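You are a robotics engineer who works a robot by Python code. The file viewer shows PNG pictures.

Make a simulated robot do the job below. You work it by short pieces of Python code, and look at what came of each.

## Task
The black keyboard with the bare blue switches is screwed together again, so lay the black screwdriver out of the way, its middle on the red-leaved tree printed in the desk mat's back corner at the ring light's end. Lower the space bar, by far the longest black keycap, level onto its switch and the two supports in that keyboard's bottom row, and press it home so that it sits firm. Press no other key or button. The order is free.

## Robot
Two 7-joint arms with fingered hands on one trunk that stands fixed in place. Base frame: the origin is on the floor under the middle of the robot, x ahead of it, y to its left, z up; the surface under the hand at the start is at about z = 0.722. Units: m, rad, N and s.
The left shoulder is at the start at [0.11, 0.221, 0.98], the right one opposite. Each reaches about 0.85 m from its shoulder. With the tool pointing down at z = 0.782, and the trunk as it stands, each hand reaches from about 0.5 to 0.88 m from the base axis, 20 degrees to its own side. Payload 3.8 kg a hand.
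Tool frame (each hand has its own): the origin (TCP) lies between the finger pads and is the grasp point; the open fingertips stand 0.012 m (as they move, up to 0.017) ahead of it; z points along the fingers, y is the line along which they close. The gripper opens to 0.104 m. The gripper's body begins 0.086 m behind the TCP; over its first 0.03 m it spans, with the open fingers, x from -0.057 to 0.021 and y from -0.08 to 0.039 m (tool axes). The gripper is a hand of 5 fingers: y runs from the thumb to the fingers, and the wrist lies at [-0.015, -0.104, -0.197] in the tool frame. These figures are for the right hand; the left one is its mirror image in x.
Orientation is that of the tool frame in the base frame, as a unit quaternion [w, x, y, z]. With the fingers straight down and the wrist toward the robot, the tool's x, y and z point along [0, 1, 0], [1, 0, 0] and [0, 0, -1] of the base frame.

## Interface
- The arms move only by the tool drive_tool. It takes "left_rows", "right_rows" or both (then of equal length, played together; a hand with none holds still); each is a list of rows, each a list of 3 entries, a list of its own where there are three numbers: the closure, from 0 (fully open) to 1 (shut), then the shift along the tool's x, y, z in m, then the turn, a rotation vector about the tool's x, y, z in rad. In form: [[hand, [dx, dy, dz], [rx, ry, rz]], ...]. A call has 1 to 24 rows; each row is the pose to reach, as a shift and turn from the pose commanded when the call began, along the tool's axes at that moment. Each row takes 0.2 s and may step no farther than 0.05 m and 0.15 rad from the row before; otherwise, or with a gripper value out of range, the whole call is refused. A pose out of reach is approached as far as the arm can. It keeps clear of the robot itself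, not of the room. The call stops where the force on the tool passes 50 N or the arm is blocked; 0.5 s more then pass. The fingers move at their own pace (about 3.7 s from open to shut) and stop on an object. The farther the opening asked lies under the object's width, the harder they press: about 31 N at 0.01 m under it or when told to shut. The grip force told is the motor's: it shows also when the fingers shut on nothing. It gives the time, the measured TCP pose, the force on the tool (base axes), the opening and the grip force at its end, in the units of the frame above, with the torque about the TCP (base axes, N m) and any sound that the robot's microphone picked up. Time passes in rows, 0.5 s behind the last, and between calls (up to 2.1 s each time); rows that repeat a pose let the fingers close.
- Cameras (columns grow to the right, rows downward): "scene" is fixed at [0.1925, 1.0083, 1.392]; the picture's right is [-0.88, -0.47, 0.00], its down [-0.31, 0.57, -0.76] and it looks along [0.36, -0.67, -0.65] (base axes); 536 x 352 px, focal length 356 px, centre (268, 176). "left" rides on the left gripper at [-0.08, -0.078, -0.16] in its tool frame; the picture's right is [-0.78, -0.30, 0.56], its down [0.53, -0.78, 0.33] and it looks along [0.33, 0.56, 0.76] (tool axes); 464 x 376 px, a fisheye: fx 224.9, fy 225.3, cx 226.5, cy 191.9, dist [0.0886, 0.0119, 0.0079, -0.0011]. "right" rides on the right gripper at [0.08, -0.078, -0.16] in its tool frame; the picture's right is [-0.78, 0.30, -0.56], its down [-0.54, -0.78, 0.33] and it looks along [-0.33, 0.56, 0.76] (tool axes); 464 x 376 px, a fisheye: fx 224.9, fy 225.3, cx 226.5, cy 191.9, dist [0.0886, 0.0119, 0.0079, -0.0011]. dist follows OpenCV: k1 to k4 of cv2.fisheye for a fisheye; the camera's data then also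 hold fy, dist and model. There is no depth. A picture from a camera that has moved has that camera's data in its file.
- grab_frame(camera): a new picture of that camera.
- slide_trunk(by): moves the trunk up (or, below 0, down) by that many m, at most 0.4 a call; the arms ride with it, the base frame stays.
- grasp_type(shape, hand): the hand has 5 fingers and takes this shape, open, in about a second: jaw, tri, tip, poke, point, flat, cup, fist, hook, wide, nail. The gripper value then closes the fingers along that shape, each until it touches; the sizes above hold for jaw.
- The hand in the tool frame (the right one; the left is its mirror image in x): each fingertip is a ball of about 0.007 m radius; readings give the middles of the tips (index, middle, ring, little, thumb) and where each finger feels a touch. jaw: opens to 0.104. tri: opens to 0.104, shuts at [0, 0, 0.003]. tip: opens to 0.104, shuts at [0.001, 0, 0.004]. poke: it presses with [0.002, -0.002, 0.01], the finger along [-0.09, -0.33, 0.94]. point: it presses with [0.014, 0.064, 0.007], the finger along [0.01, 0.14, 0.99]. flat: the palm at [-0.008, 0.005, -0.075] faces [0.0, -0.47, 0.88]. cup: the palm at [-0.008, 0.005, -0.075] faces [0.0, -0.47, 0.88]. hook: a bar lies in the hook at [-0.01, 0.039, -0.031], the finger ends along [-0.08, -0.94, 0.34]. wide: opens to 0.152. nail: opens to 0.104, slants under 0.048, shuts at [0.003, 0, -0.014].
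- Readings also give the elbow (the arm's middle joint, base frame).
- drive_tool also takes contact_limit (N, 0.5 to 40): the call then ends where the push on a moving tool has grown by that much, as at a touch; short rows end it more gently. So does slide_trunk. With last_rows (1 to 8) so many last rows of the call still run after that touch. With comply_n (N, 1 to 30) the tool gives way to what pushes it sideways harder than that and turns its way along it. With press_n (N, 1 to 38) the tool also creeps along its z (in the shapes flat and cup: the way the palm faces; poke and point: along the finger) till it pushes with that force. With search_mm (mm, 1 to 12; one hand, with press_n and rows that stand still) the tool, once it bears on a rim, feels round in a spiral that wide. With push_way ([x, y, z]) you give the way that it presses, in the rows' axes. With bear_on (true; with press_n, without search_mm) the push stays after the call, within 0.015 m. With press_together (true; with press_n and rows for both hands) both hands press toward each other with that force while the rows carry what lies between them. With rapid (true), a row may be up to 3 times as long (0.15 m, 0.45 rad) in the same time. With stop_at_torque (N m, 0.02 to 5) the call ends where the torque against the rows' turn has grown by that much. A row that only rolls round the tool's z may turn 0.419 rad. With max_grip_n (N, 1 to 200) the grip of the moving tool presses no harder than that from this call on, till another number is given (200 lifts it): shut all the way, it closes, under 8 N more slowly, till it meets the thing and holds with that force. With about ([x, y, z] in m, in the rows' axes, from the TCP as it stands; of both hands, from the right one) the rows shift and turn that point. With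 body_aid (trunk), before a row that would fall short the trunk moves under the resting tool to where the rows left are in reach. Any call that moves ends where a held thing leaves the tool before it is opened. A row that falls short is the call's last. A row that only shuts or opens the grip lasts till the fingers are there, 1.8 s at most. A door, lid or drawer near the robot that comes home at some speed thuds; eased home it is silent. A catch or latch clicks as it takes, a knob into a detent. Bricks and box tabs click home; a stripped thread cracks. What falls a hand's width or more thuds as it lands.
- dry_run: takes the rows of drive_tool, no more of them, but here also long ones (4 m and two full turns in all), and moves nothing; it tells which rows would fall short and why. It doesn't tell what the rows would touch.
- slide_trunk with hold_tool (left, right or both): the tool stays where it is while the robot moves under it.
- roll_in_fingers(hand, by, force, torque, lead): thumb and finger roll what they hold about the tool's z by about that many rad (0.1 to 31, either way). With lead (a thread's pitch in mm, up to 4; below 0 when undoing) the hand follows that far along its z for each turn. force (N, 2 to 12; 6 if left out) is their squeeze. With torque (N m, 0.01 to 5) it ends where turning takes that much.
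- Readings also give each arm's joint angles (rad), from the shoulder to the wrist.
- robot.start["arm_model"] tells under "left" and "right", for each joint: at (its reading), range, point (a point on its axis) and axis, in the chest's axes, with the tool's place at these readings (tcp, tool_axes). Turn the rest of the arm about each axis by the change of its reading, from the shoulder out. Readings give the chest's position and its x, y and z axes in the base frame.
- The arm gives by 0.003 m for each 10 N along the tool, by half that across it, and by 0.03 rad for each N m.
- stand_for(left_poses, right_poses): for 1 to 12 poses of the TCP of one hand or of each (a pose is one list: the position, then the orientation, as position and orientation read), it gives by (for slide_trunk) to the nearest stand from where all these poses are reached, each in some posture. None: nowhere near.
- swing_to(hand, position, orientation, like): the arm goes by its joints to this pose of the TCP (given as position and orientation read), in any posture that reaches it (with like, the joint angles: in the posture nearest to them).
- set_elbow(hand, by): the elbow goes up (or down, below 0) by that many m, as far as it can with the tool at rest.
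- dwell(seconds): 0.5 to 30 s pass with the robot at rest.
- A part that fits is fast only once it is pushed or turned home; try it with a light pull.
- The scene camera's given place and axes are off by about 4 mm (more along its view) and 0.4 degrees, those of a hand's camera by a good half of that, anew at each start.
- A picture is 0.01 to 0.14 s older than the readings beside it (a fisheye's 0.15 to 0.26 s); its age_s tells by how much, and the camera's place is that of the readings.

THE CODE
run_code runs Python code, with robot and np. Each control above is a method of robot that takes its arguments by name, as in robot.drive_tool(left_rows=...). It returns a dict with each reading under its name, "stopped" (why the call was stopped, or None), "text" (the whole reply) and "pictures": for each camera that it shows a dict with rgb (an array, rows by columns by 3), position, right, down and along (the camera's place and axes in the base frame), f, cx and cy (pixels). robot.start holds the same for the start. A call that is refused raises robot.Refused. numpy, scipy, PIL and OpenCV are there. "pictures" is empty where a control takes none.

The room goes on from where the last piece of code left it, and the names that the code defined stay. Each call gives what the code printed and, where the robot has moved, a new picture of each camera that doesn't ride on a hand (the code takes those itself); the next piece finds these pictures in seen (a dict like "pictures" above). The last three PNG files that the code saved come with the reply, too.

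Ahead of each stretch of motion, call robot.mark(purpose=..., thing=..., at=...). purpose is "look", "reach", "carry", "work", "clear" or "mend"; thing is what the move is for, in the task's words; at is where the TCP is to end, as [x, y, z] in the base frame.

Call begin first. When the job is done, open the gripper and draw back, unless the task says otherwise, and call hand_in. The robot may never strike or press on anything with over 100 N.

Request:
begin()

```text
The code runs in /workdir/runs/start0.
time: 0.0
left_position: [0.3157, 0.4554, 0.9604]
left_orientation: [0.0, 0.706, 0.708, 0.0]
left_contact_force: [0.3, -0.5, 0.2]
left_torque: [0.01, -0.01, 0.03]
left_gripper_width: 0.1035
left_grip_force: 0.0
left_shape: jaw
left_fingertips: [[-0.0058, 0.058, 0.003], [0.0109, 0.0591, 0.0045], [0.0283, 0.0607, -0.0003], [0.0426, 0.0568, -0.0188], [-0.0003, -0.0599, 0.0016]]
left_joint angles: [-0.077, 1.038, 1.517, 2.246, 1.611, -2.011, 0.161]
left_elbow: [0.0589, 0.4869, 0.8681]
right_position: [0.6135, 0.0065, 0.9769]
right_orientation: [0.0, 0.707, 0.707, 0.0]
right_contact_force: [-0.2, -0.7, -0.7]
right_torque: [-0.04, 0.01, 0.01]
right_gripper_width: 0.1036
right_grip_force: 0.1
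right_shape: jaw
right_fingertips: [[0.0058, 0.0583, 0.0029], [-0.0108, 0.0591, 0.0038], [-0.0284, 0.059, -0.0003], [-0.0436, 0.0571, -0.0188], [-0.0002, -0.0588, 0.0027]]
right_joint angles: [2.072, 0.304, -1.173, 1.517, -2.072, 1.752, -2.072]
right_elbow: [0.3947, -0.2836, 1.0288]
trunk travel left (down, up): [-0.083, 0.373]
chest position: [0.0731, -0.0003, 0.9944]
chest axes: [[0.9352, 0.0003, -0.3541], [-0.0004, 1.0, -0.0001], [0.3541, 0.0003, 0.9352]]
at 0 s; pictures: scene
```

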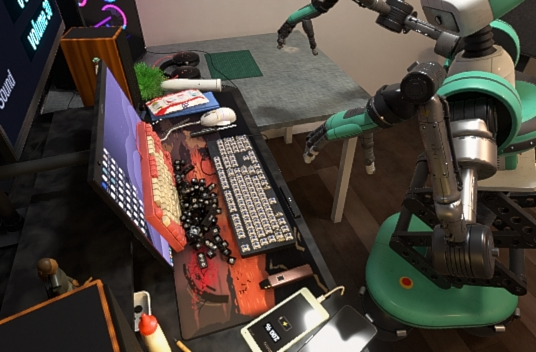

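```python
from PIL import Image
import cv2, os
print(robot.start.keys())
print(robot.start['arm_model'])
def save(p,name,s=2,crop=None):
    im=Image.fromarray(p['rgb'].astype(np.uint8))
    if crop: im=im.crop(crop)
    im=im.resize((int(im.width*s),int(im.height*s)),Image.LANCZOS); im.save(name)
P={}
for c in ['scene','left','right']:
    r=robot.grab_frame(camera=c)
    P[c]=r['pictures'][c]
    print({k:v for k,v in P[c].items() if k!='rgb'})
    save(P[c],c+'0.png',3)
```

```text
dict_keys(['stopped', 'text', 'time', 'left_position', 'left_orientation', 'left_contact_force', 'left_torque', 'left_gripper_width', 'left_grip_force', 'left_shape', 'left_fingertips', 'left_joint angles', 'left_elbow', 'right_position', 'right_orientation', 'right_contact_force', 'right_torque', 'right_gripper_width', 'right_grip_force', 'right_shape', 'right_fingertips', 'right_joint angles', 'right_elbow', 'trunk travel left (down, up)', 'chest position', 'chest axes', 'pictures', 'arm_model'])
{'left': {'at': [-0.07749, 1.0376, 1.51652, 2.24676, 1.61024, -2.0101, 0.16005], 'range': [[-1.15192, 2.96706], [-0.40143, 2.56563], [-2.56563, 2.56563], [0.03491, 2.51327], [-2.86234, 2.86234], [-2.00713, 2.00713], [-3.00197, 3.00197]], 'point': [[0.0396, 0.152, 0.0002], [0.0396, 0.221, 0.0002], [0.0362, 0.2964, -0.0442], [0.0317, 0.4875, -0.1225], [0.0455, 0.5018, -0.0153], [0.0719, 0.4699, 0.2039], [0.1184, 0.4699, 0.1745]], 'axis': [[0.0, -1.0, -0.0001], [0.997, 0.0001, -0.0772], [0.0393, -0.8613, 0.5066], [0.992, -0.0275, -0.1236], [-0.1184, 0.143, -0.9826], [-0.0837, -0.9875, -0.1336], [-0.8451, -0.0007, 0.5346]], 'slides': [False, False, False, False, False, False, False], 'tcp': [0.2393, 0.455, 0.0562], 'tool_axes': [[-0.0015, 1.0, -0.0011], [0.9355, 0.0017, 0.3532], [0.3532, -0.0005, -0.9355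]]}, 'right': {'at': [2.07223, 0.30316, -1.17321, 1.51756, -2.07205, 1.75179, -2.07188], 'range': [[-1.15192, 2.96706], [-0.40143, 2.56563], [-2.56563, 2.56563], [0.03491, 2.51327], [-2.86234, 2.86234], [-2.00713, 2.00713], [-3.00197, 3.00197]], 'point': [[0.0396, -0.1522, 0.0001], [0.0396, -0.2212, 0.0001], [0.1129, -0.2474, 0.0404], [0.2856, -0.2824, 0.1481], [0.3207, -0.202, 0.213], [0.3429, -0.0096, 0.3236], [0.3894, -0.0096, 0.2942]], 'axis': [[0.0, -1.0, -0.0001], [0.481, 0.0001, -0.8767], [0.8367, -0.2986, 0.459], [-0.5448, -0.3696, 0.7527], [0.0996, 0.8627, 0.4957], [-0.4683, 0.4802, -0.7417], [0.8457, 0.0004, -0.5337]], 'slides': [False, False, False, False, False, False, False], 'tcp': [0.5104, 0.0054, 0.1761], 'tool_axes': [[-0.0004, 1.0, 0.0001], [0.9352, 0.0003, 0.3542], [0.3542, 0.0002, -0.9352]]}}
{'position': array([0.1925, 1.0083, 1.392 ]), 'right': array([-0.8827, -0.4699,  0.    ]), 'down': array([-0.3055,  0.5737, -0.76  ]), 'along': array([ 0.3571, -0.6708, -0.65  ]), 'f': 355.9, 'cx': 268.0, 'cy': 176.0, 'age_s': 0.088}
{'position': array([0.2404, 0.3755, 1.12  ]), 'right': array([-0.2939, -0.7777, -0.5557]), 'down': array([-0.7791,  0.5318, -0.3321]), 'along': array([ 0.5538,  0.3353, -0.7622]), 'f': 224.9, 'cx': 226.5, 'cy': 191.9, 'fy': 225.3, 'dist': array([ 0.0886,  0.0119,  0.0079, -0.0011]), 'model': 'fisheye', 'age_s': 0.218}
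{'position': array([0.5355, 0.0866, 1.1374]), 'right': array([ 0.2976, -0.7758,  0.5563]), 'down': array([-0.7764, -0.5358, -0.3318]), 'along': array([ 0.5554, -0.3332, -0.7619]), 'f': 224.9, 'cx': 226.5, 'cy': 191.9, 'fy': 225.3, 'dist': array([ 0.0886,  0.0119,  0.0079, -0.0011]), 'model': 'fisheye', 'age_s': 0.171}
at 0 s; pictures: scene0.png, left0.png, right0.png
```

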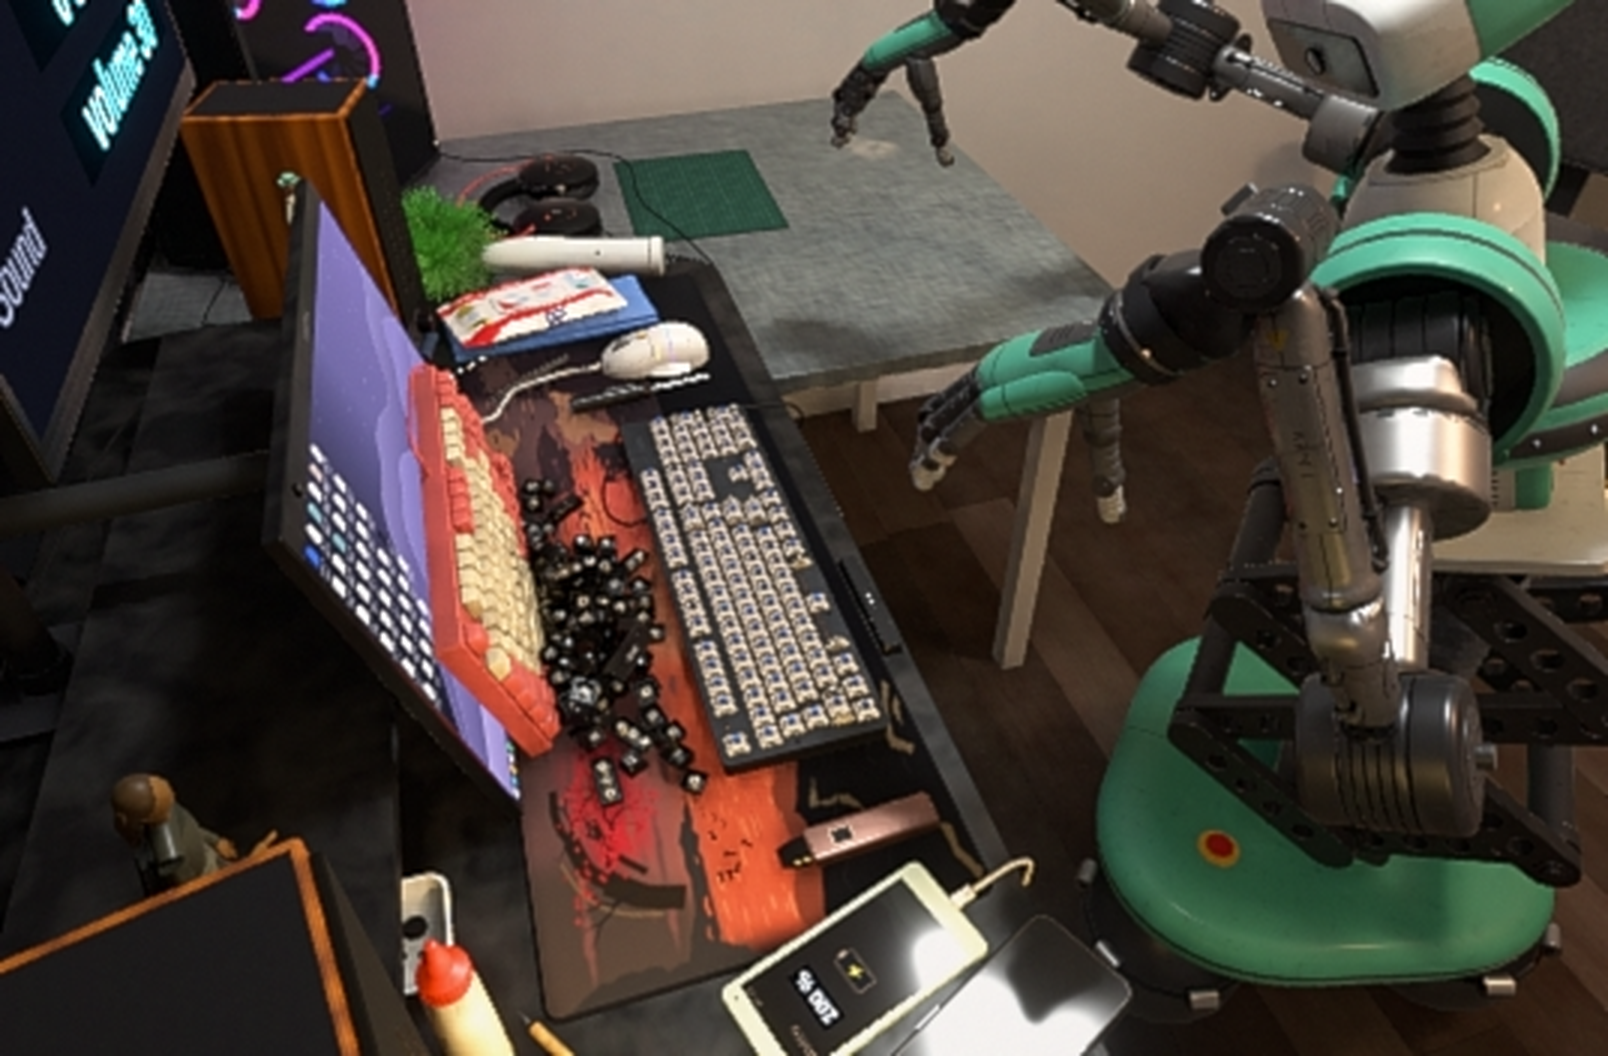

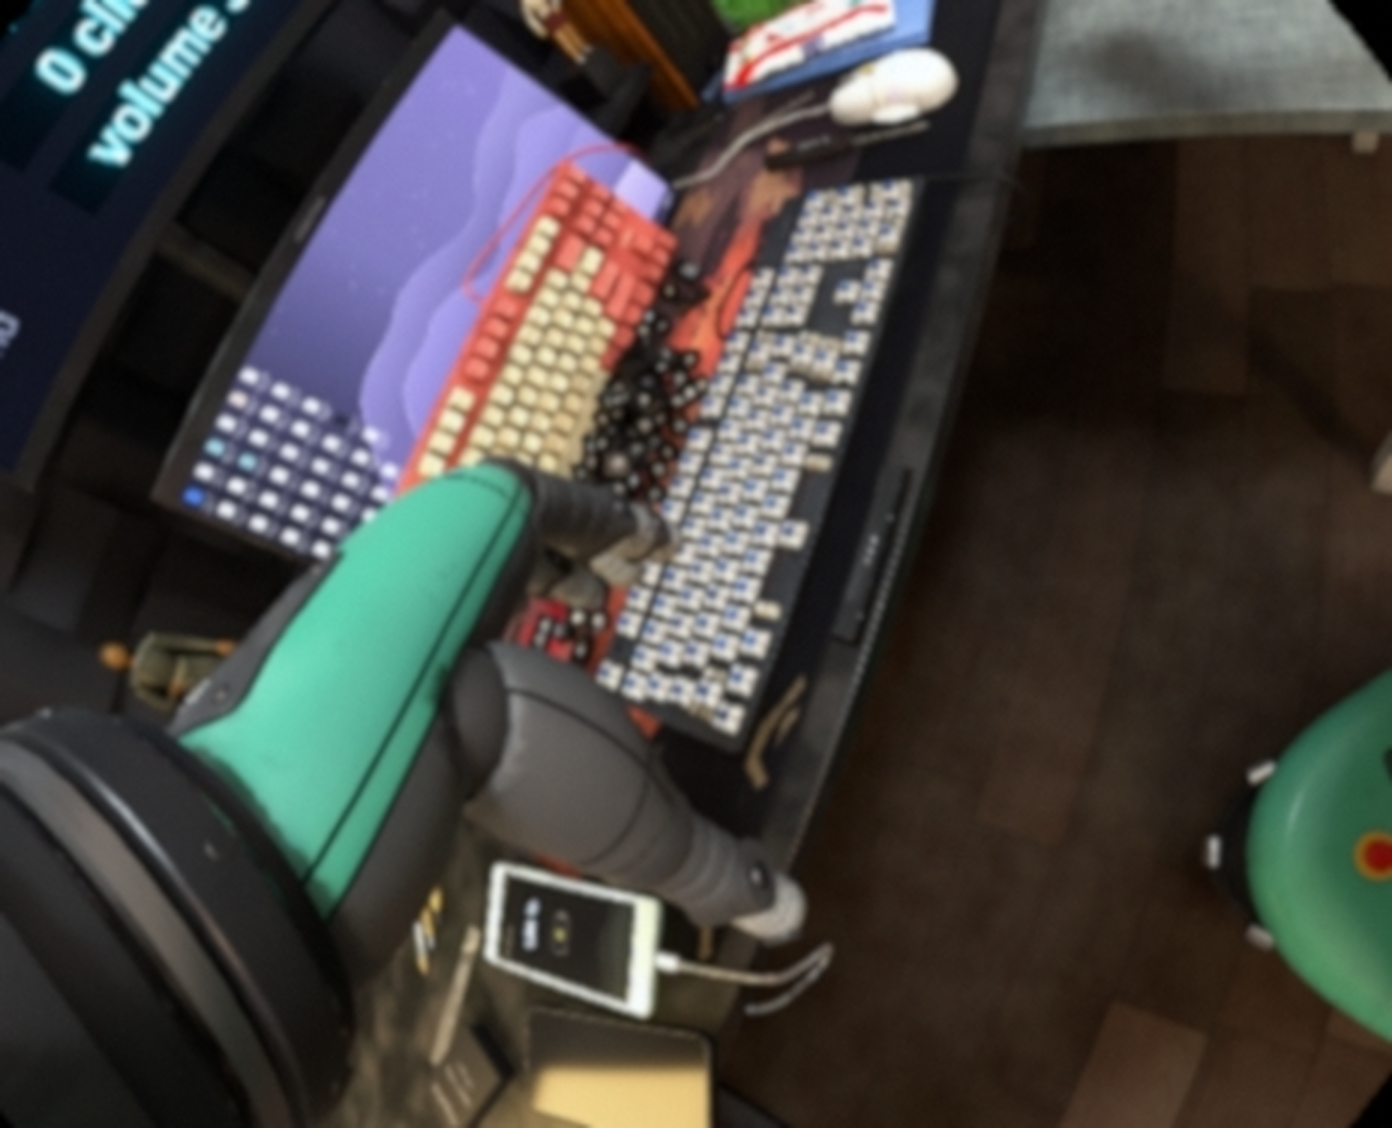

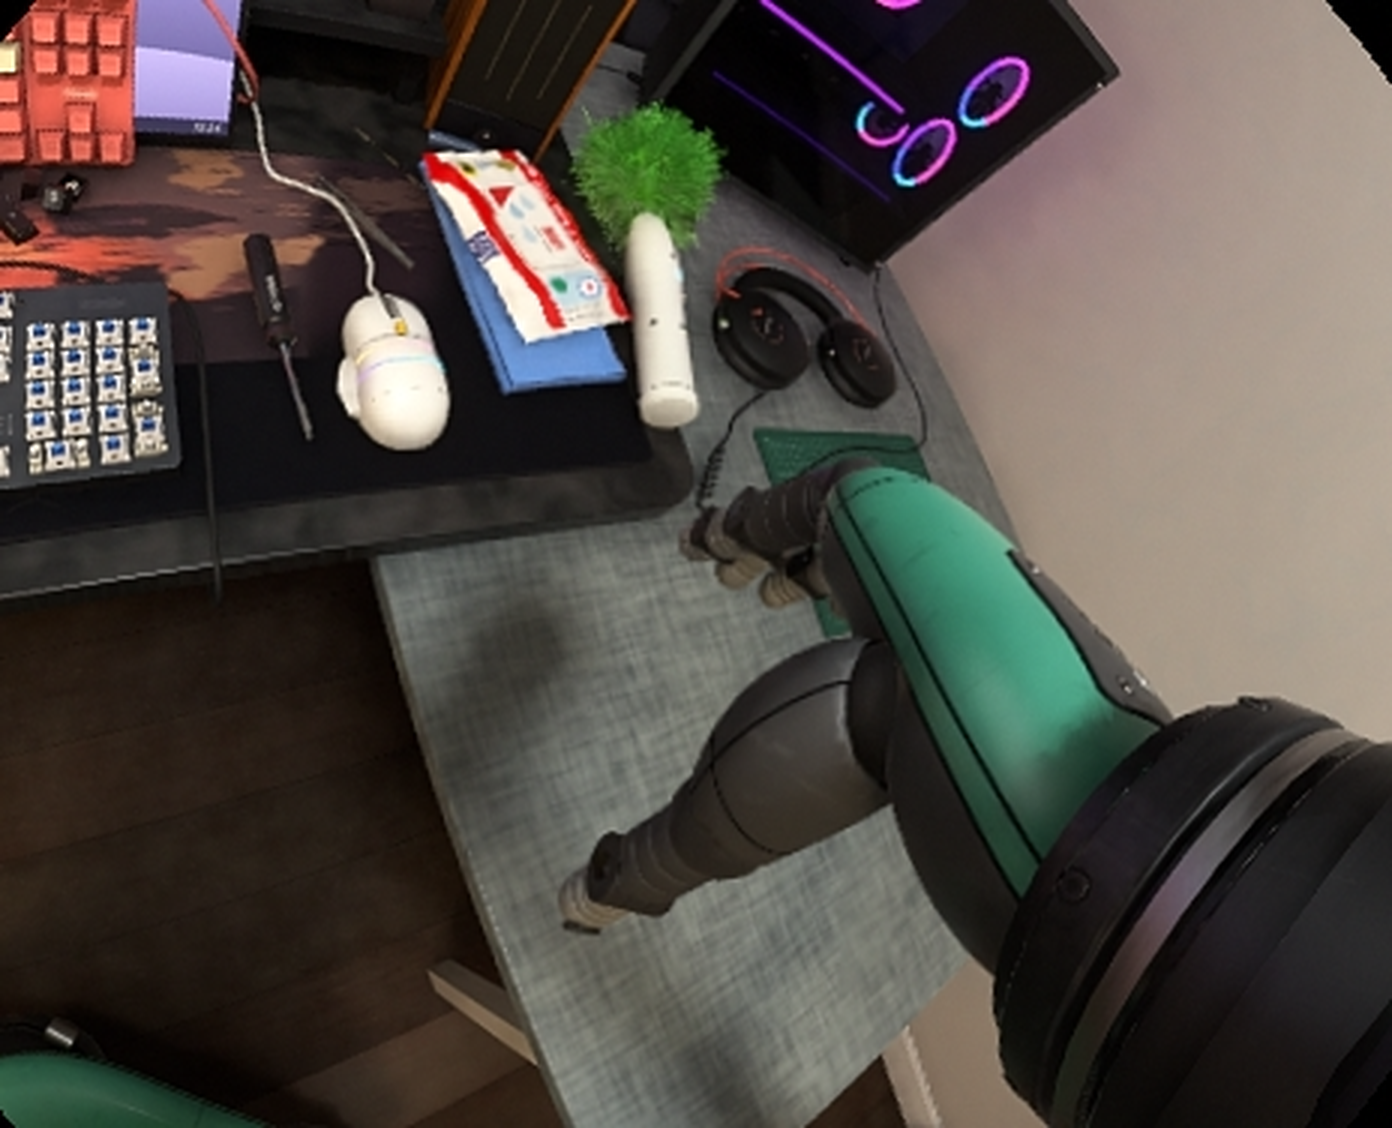

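```python
from scipy.spatial.transform import Rotation as Rot
from PIL import ImageDraw
def proj(p,X):
    X=np.asarray(X,float); d=X-p['position']
    x=d@p['right']; y=d@p['down']; z=d@p['along']
    if 'dist' in p:
        r=np.hypot(x,y)+1e-12; th=np.arctan2(r,z); k=p['dist']
        td=th*(1+k[0]*th**2+k[1]*th**4+k[2]*th**6+k[3]*th**8)
        return np.stack([p['cx']+p['f']*td*x/r,p['cy']+p['fy']*td*y/r],-1)
    return np.stack([p['cx']+p['f']*x/z,p['cy']+p['f']*y/z],-1)
def ray(p,u,v):
    if 'dist' in p:
        a=(u-p['cx'])/p['f']; b=(v-p['cy'])/p['fy']; td=np.hypot(a,b); th=td; k=p['dist']
        for _ in range(30):
            f=th*(1+k[0]*th**2+k[1]*th**4+k[2]*th**6+k[3]*th**8)-td
            th-=f/(1+3*k[0]*th**2+5*k[1]*th**4+7*k[2]*th**6+9*k[3]*th**8)
        c=np.array([np.sin(th)*a/td,np.sin(th)*b/td,np.cos(th)])
    else:
        c=np.array([(u-p['cx'])/p['f'],(v-p['cy'])/p['f'],1]); c/=np.linalg.norm(c)
    return c[0]*p['right']+c[1]*p['down']+c[2]*p['along']
def onz(p,u,v,z):
    d=ray(p,u,v); return p['position']+d*(z-p['position'][2])/d[2]
def tri(obs):
    A=np.zeros((3,3));b=np.zeros(3)
    for p,u,v in obs:
        d=ray(p,u,v); M=np.eye(3)-np.outer(d,d); A+=M; b+=M@p['position']
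    X=np.linalg.solve(A,b)
    return X,[np.round(proj(p,X)-[u,v],1) for p,u,v in obs]
def avg(c,n=6):
    ps=[robot.grab_frame(camera=c)['pictures'][c] for _ in range(n)]
    p=dict(ps[-1]); p['rgb']=np.mean([q['rgb'].astype(float) for q in ps],0); return p
def gam(a,g): return (255*(np.clip(a,0,255)/255.)**g).astype(np.uint8)
def ortho(p,name,z,xr,yr,res=0.0007,g=0.6,step=0.05):
    xs=np.arange(xr[1],xr[0],-res); ys=np.arange(yr[1],yr[0],-res)
    X,Y=np.meshgrid(xs,ys,indexing='ij')
    uv=proj(p,np.stack([X,Y,np.full_like(X,z)],-1)).astype(np.float32)
    o=cv2.remap(p['rgb'].astype(np.float32),uv[...,0],uv[...,1],cv2.INTER_CUBIC)
    im=Image.fromarray(gam(o,g)); d=ImageDraw.Draw(im,'RGBA')
    for x in np.arange(np.ceil(xr[0]/step)*step,xr[1],step):
        r=(xr[1]-x)/res; d.line([(0,r),(im.width,r)],fill=(0,255,255,70)); d.text((2,r),'x%.3f'%x,fill=(255,255,0))
    for y in np.arange(np.ceil(yr[0]/step)*step,yr[1],step):
        c=(yr[1]-y)/res; d.line([(c,0),(c,im.height)],fill=(0,255,255,70)); d.text((c,2),'y%.3f'%y,fill=(255,255,0))
    im.save(name)
for c in P: P[c]=avg(c)
P0=dict(P)
for c in P: ortho(P[c],c+'o.png',0.725,(0.2,1.0),(-0.15,0.85),0.0008)
```

```text
at 0 s; pictures: sceneo.png, lefto.png, righto.png
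```

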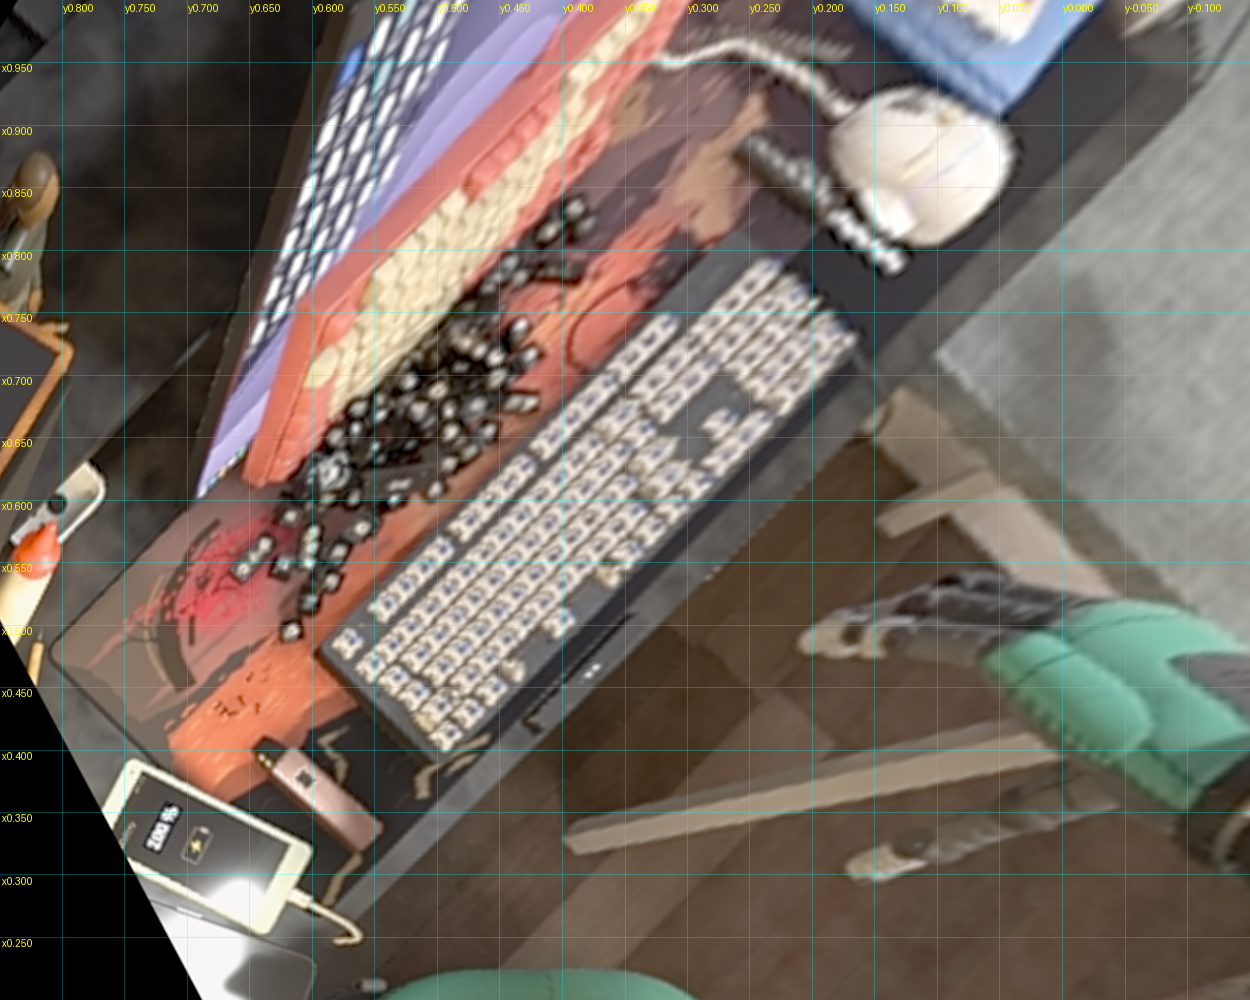

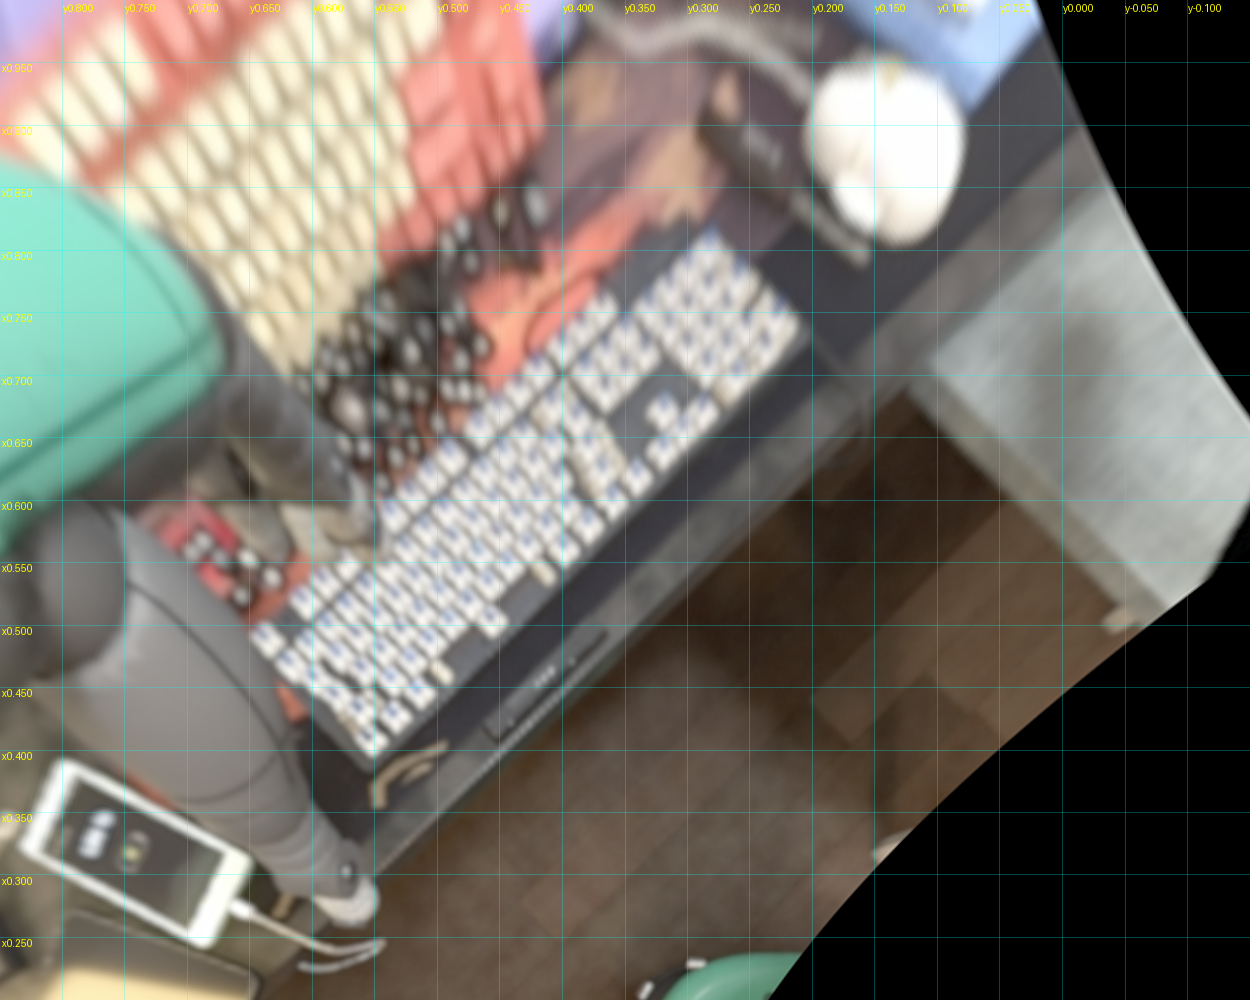

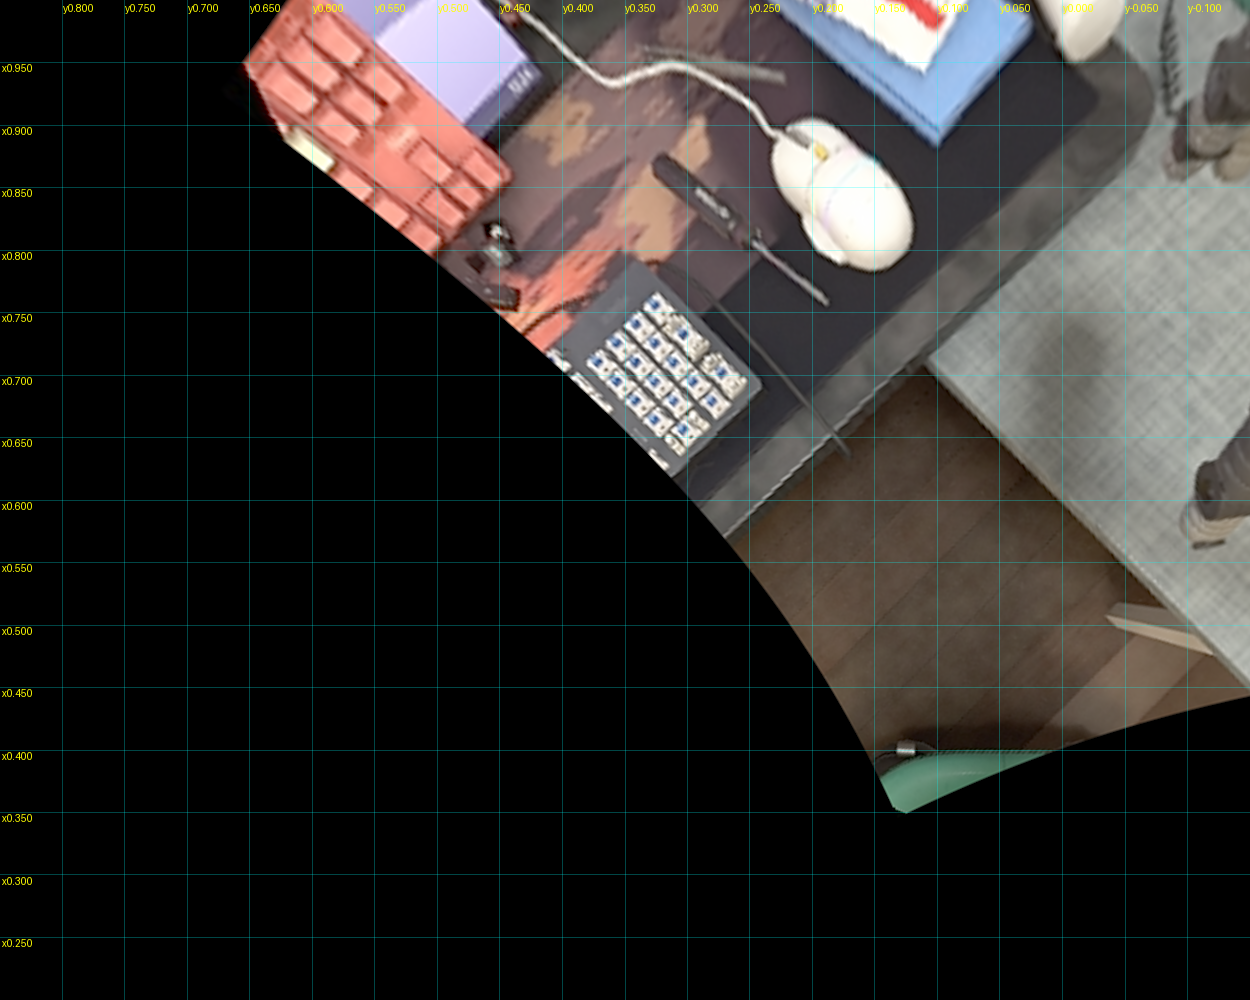

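```python
def fromo(c,col,row,z=0.725,x1=1.0,y1=0.85,res=0.0008):
    uv=proj(P0[c],[x1-row*res,y1-col*res,z]); return (P0[c],uv[0],uv[1])
print('tip',tri([fromo('scene',902,266),fromo('left',867,261),fromo('right',827,302)]))
print('patch',tri([fromo('scene',760,100),fromo('left',727,90),fromo('right',698,130)]))
print('phone',tri([fromo('scene',265,930),fromo('left',210,948)]))
print('space sw',tri([fromo('scene',560,620),fromo('left',490,614)]))
print('branch',tri([fromo('scene',422,795),fromo('left',380,805)]))
print('branch',tri([fromo('scene',489,737),fromo('left',446,746)]))
print('bar',tri([fromo('scene',593,671),fromo('left',545,676)]))
print('num',tri([fromo('scene',768,268),fromo('left',711,238),fromo('right',655,304)]))
for c in P: ortho(P[c],c+'o.png',0.755,(0.25,0.95),(0.05,0.85),0.0006)
```

```text
tip (array([0.74490792, 0.1788268 , 0.76104213]), [array([2.2, 1.2]), array([-1.6,  0. ]), array([ 2.2, -2. ])])
patch (array([0.87888922, 0.27834691, 0.75377267]), [array([1.8, 1.3]), array([-0.7,  0.3]), array([ 1.9, -2.1])])
phone (array([0.24711758, 0.65653062, 0.75856177]), [array([2.9, 1.3]), array([-1.1, -2.9])])
space sw (array([0.47874606, 0.4477196 , 0.77345077]), [array([0.6, 0.8]), array([-0.5, -1.2])])
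branch (array([0.3523278 , 0.53427533, 0.75292312]), [array([1.7, 1.1]), array([-1. , -2.2])])
branch (array([0.39608217, 0.48463296, 0.75416048]), [array([1.5, 1.2]), array([-1.1, -2.3])])
bar (array([0.44502212, 0.41032291, 0.75898376]), [array([1.1, 1.2]), array([-1. , -2.1])])
num (array([0.73366252, 0.29614359, 0.77735519]), [array([1.5, 0.5]), array([-0.7,  0.7]), array([ 1.8, -1.9])])
at 0 s; pictures: sceneo.png, lefto.png, righto.png
```

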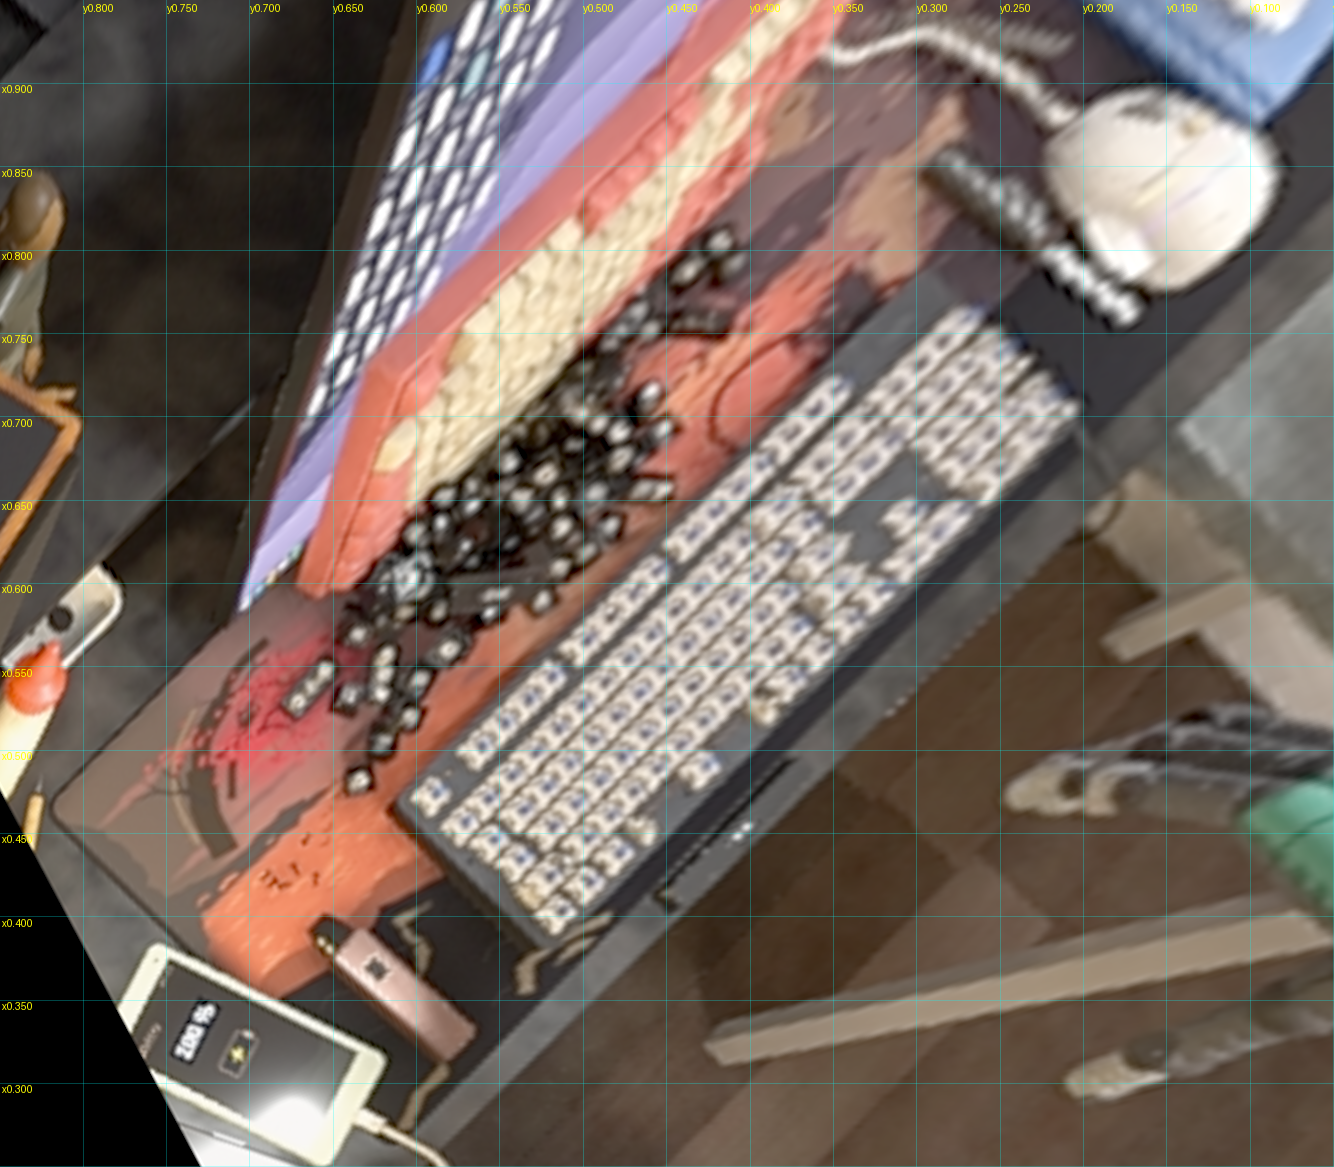

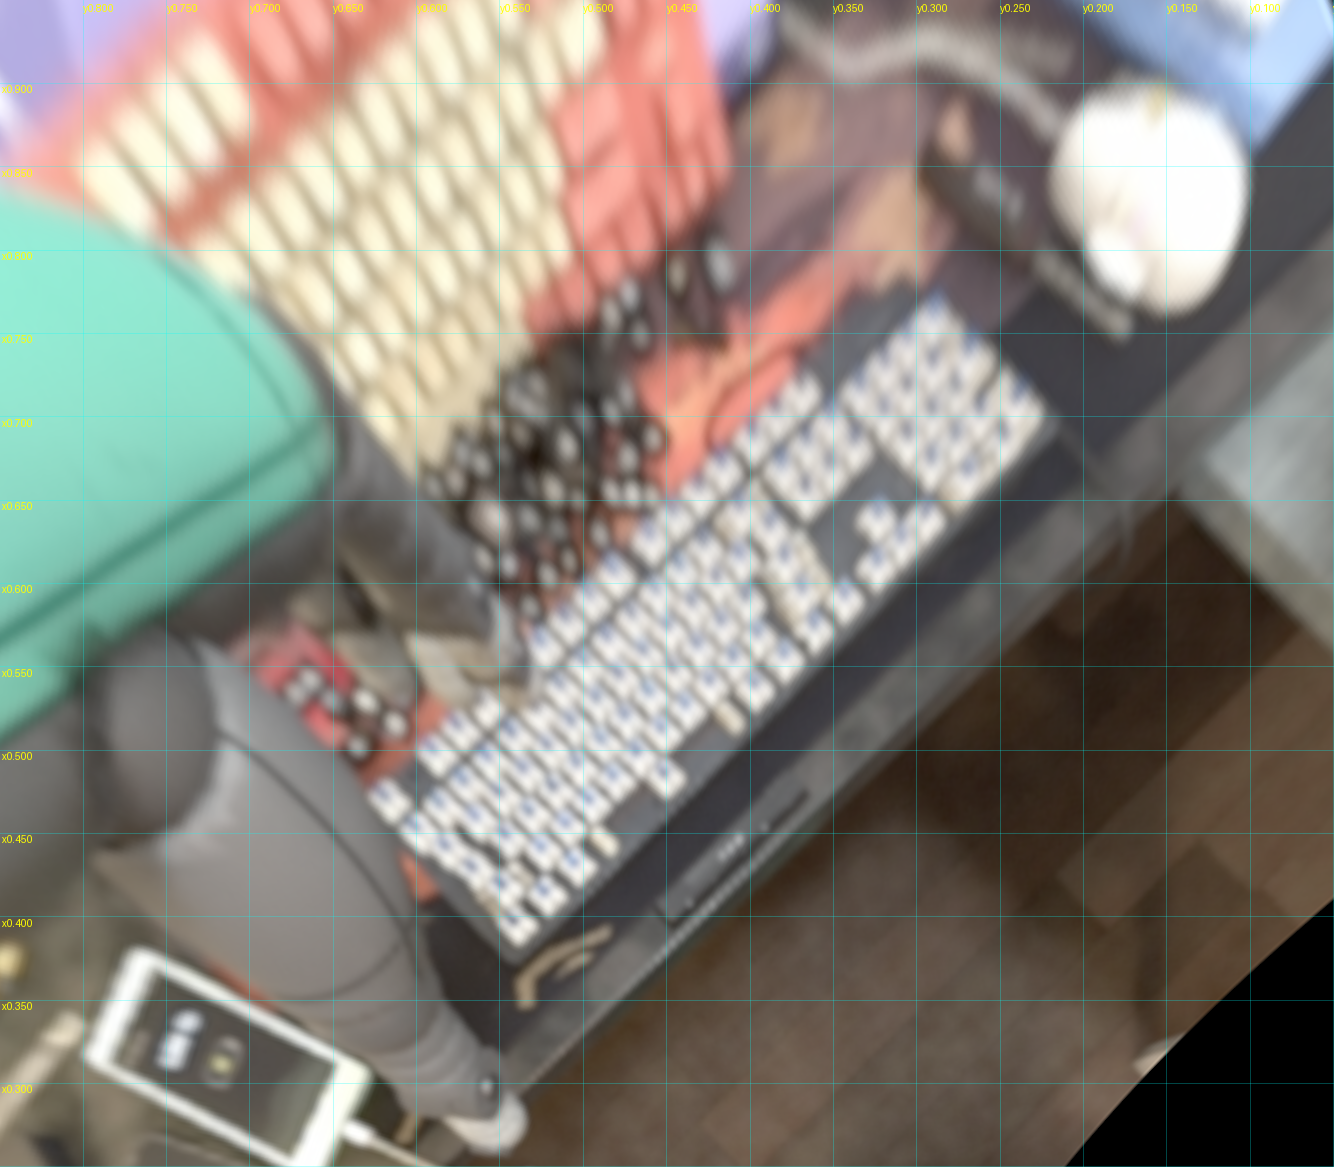

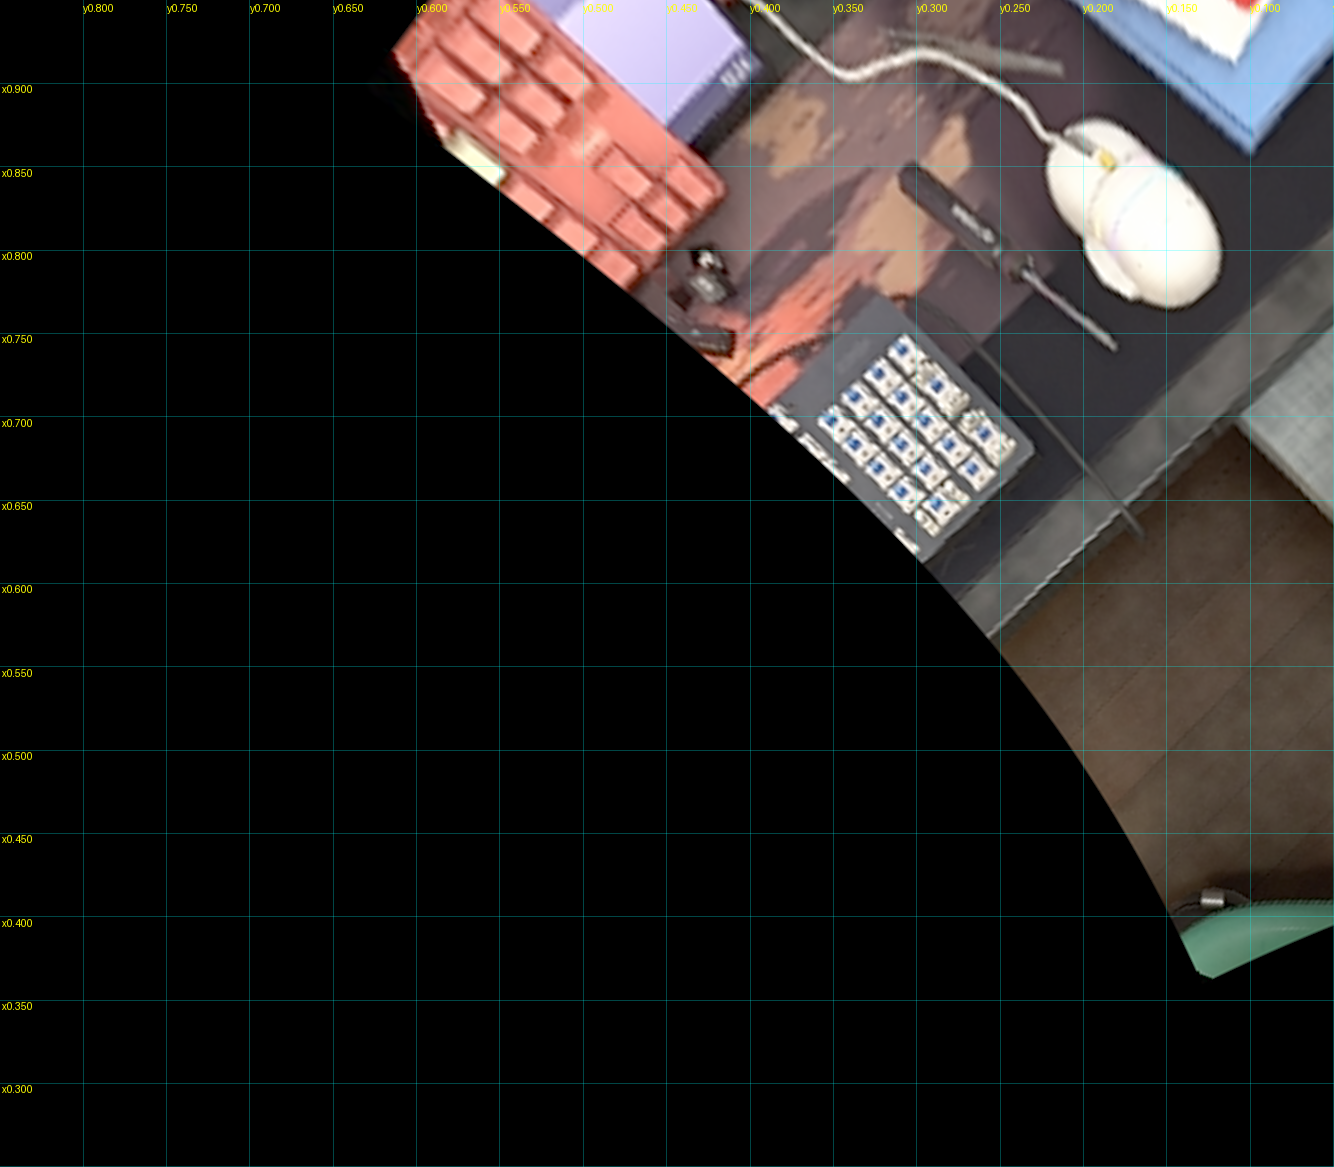

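```python
def crop(p,name,box,s=8,g=0.6):
    a=p['rgb'].astype(np.float32)[box[1]:box[3],box[0]:box[2]]
    a=cv2.resize(a,None,fx=s,fy=s,interpolation=cv2.INTER_CUBIC)
    im=Image.fromarray(gam(a,g)); d=ImageDraw.Draw(im,'RGBA')
    st=10 if s>=6 else 20
    for u in range((box[0]//st+1)*st,box[2],st):
        c=(u-box[0]+.5)*s; d.line([(c,0),(c,8)],fill=(255,255,0)); d.text((c+2,6),str(u),fill=(255,255,0))
    for v in range((box[1]//st+1)*st,box[3],st):
        c=(v-box[1]+.5)*s; d.line([(0,c),(8,c)],fill=(255,255,0)); d.text((10,c-4),str(v),fill=(255,255,0))
    im.save(name); return im
for c in P: P[c]=avg(c,12)
P0=dict(P)
crop(P['scene'],'a.png',(240,165,320,255),12,0.5)
crop(P['left'],'b.png',(235,135,325,235),11,0.5)
crop(P['scene'],'c.png',(120,200,300,352),7,0.7)
```

```text
at 0 s; pictures: a.png, b.png, c.png
```

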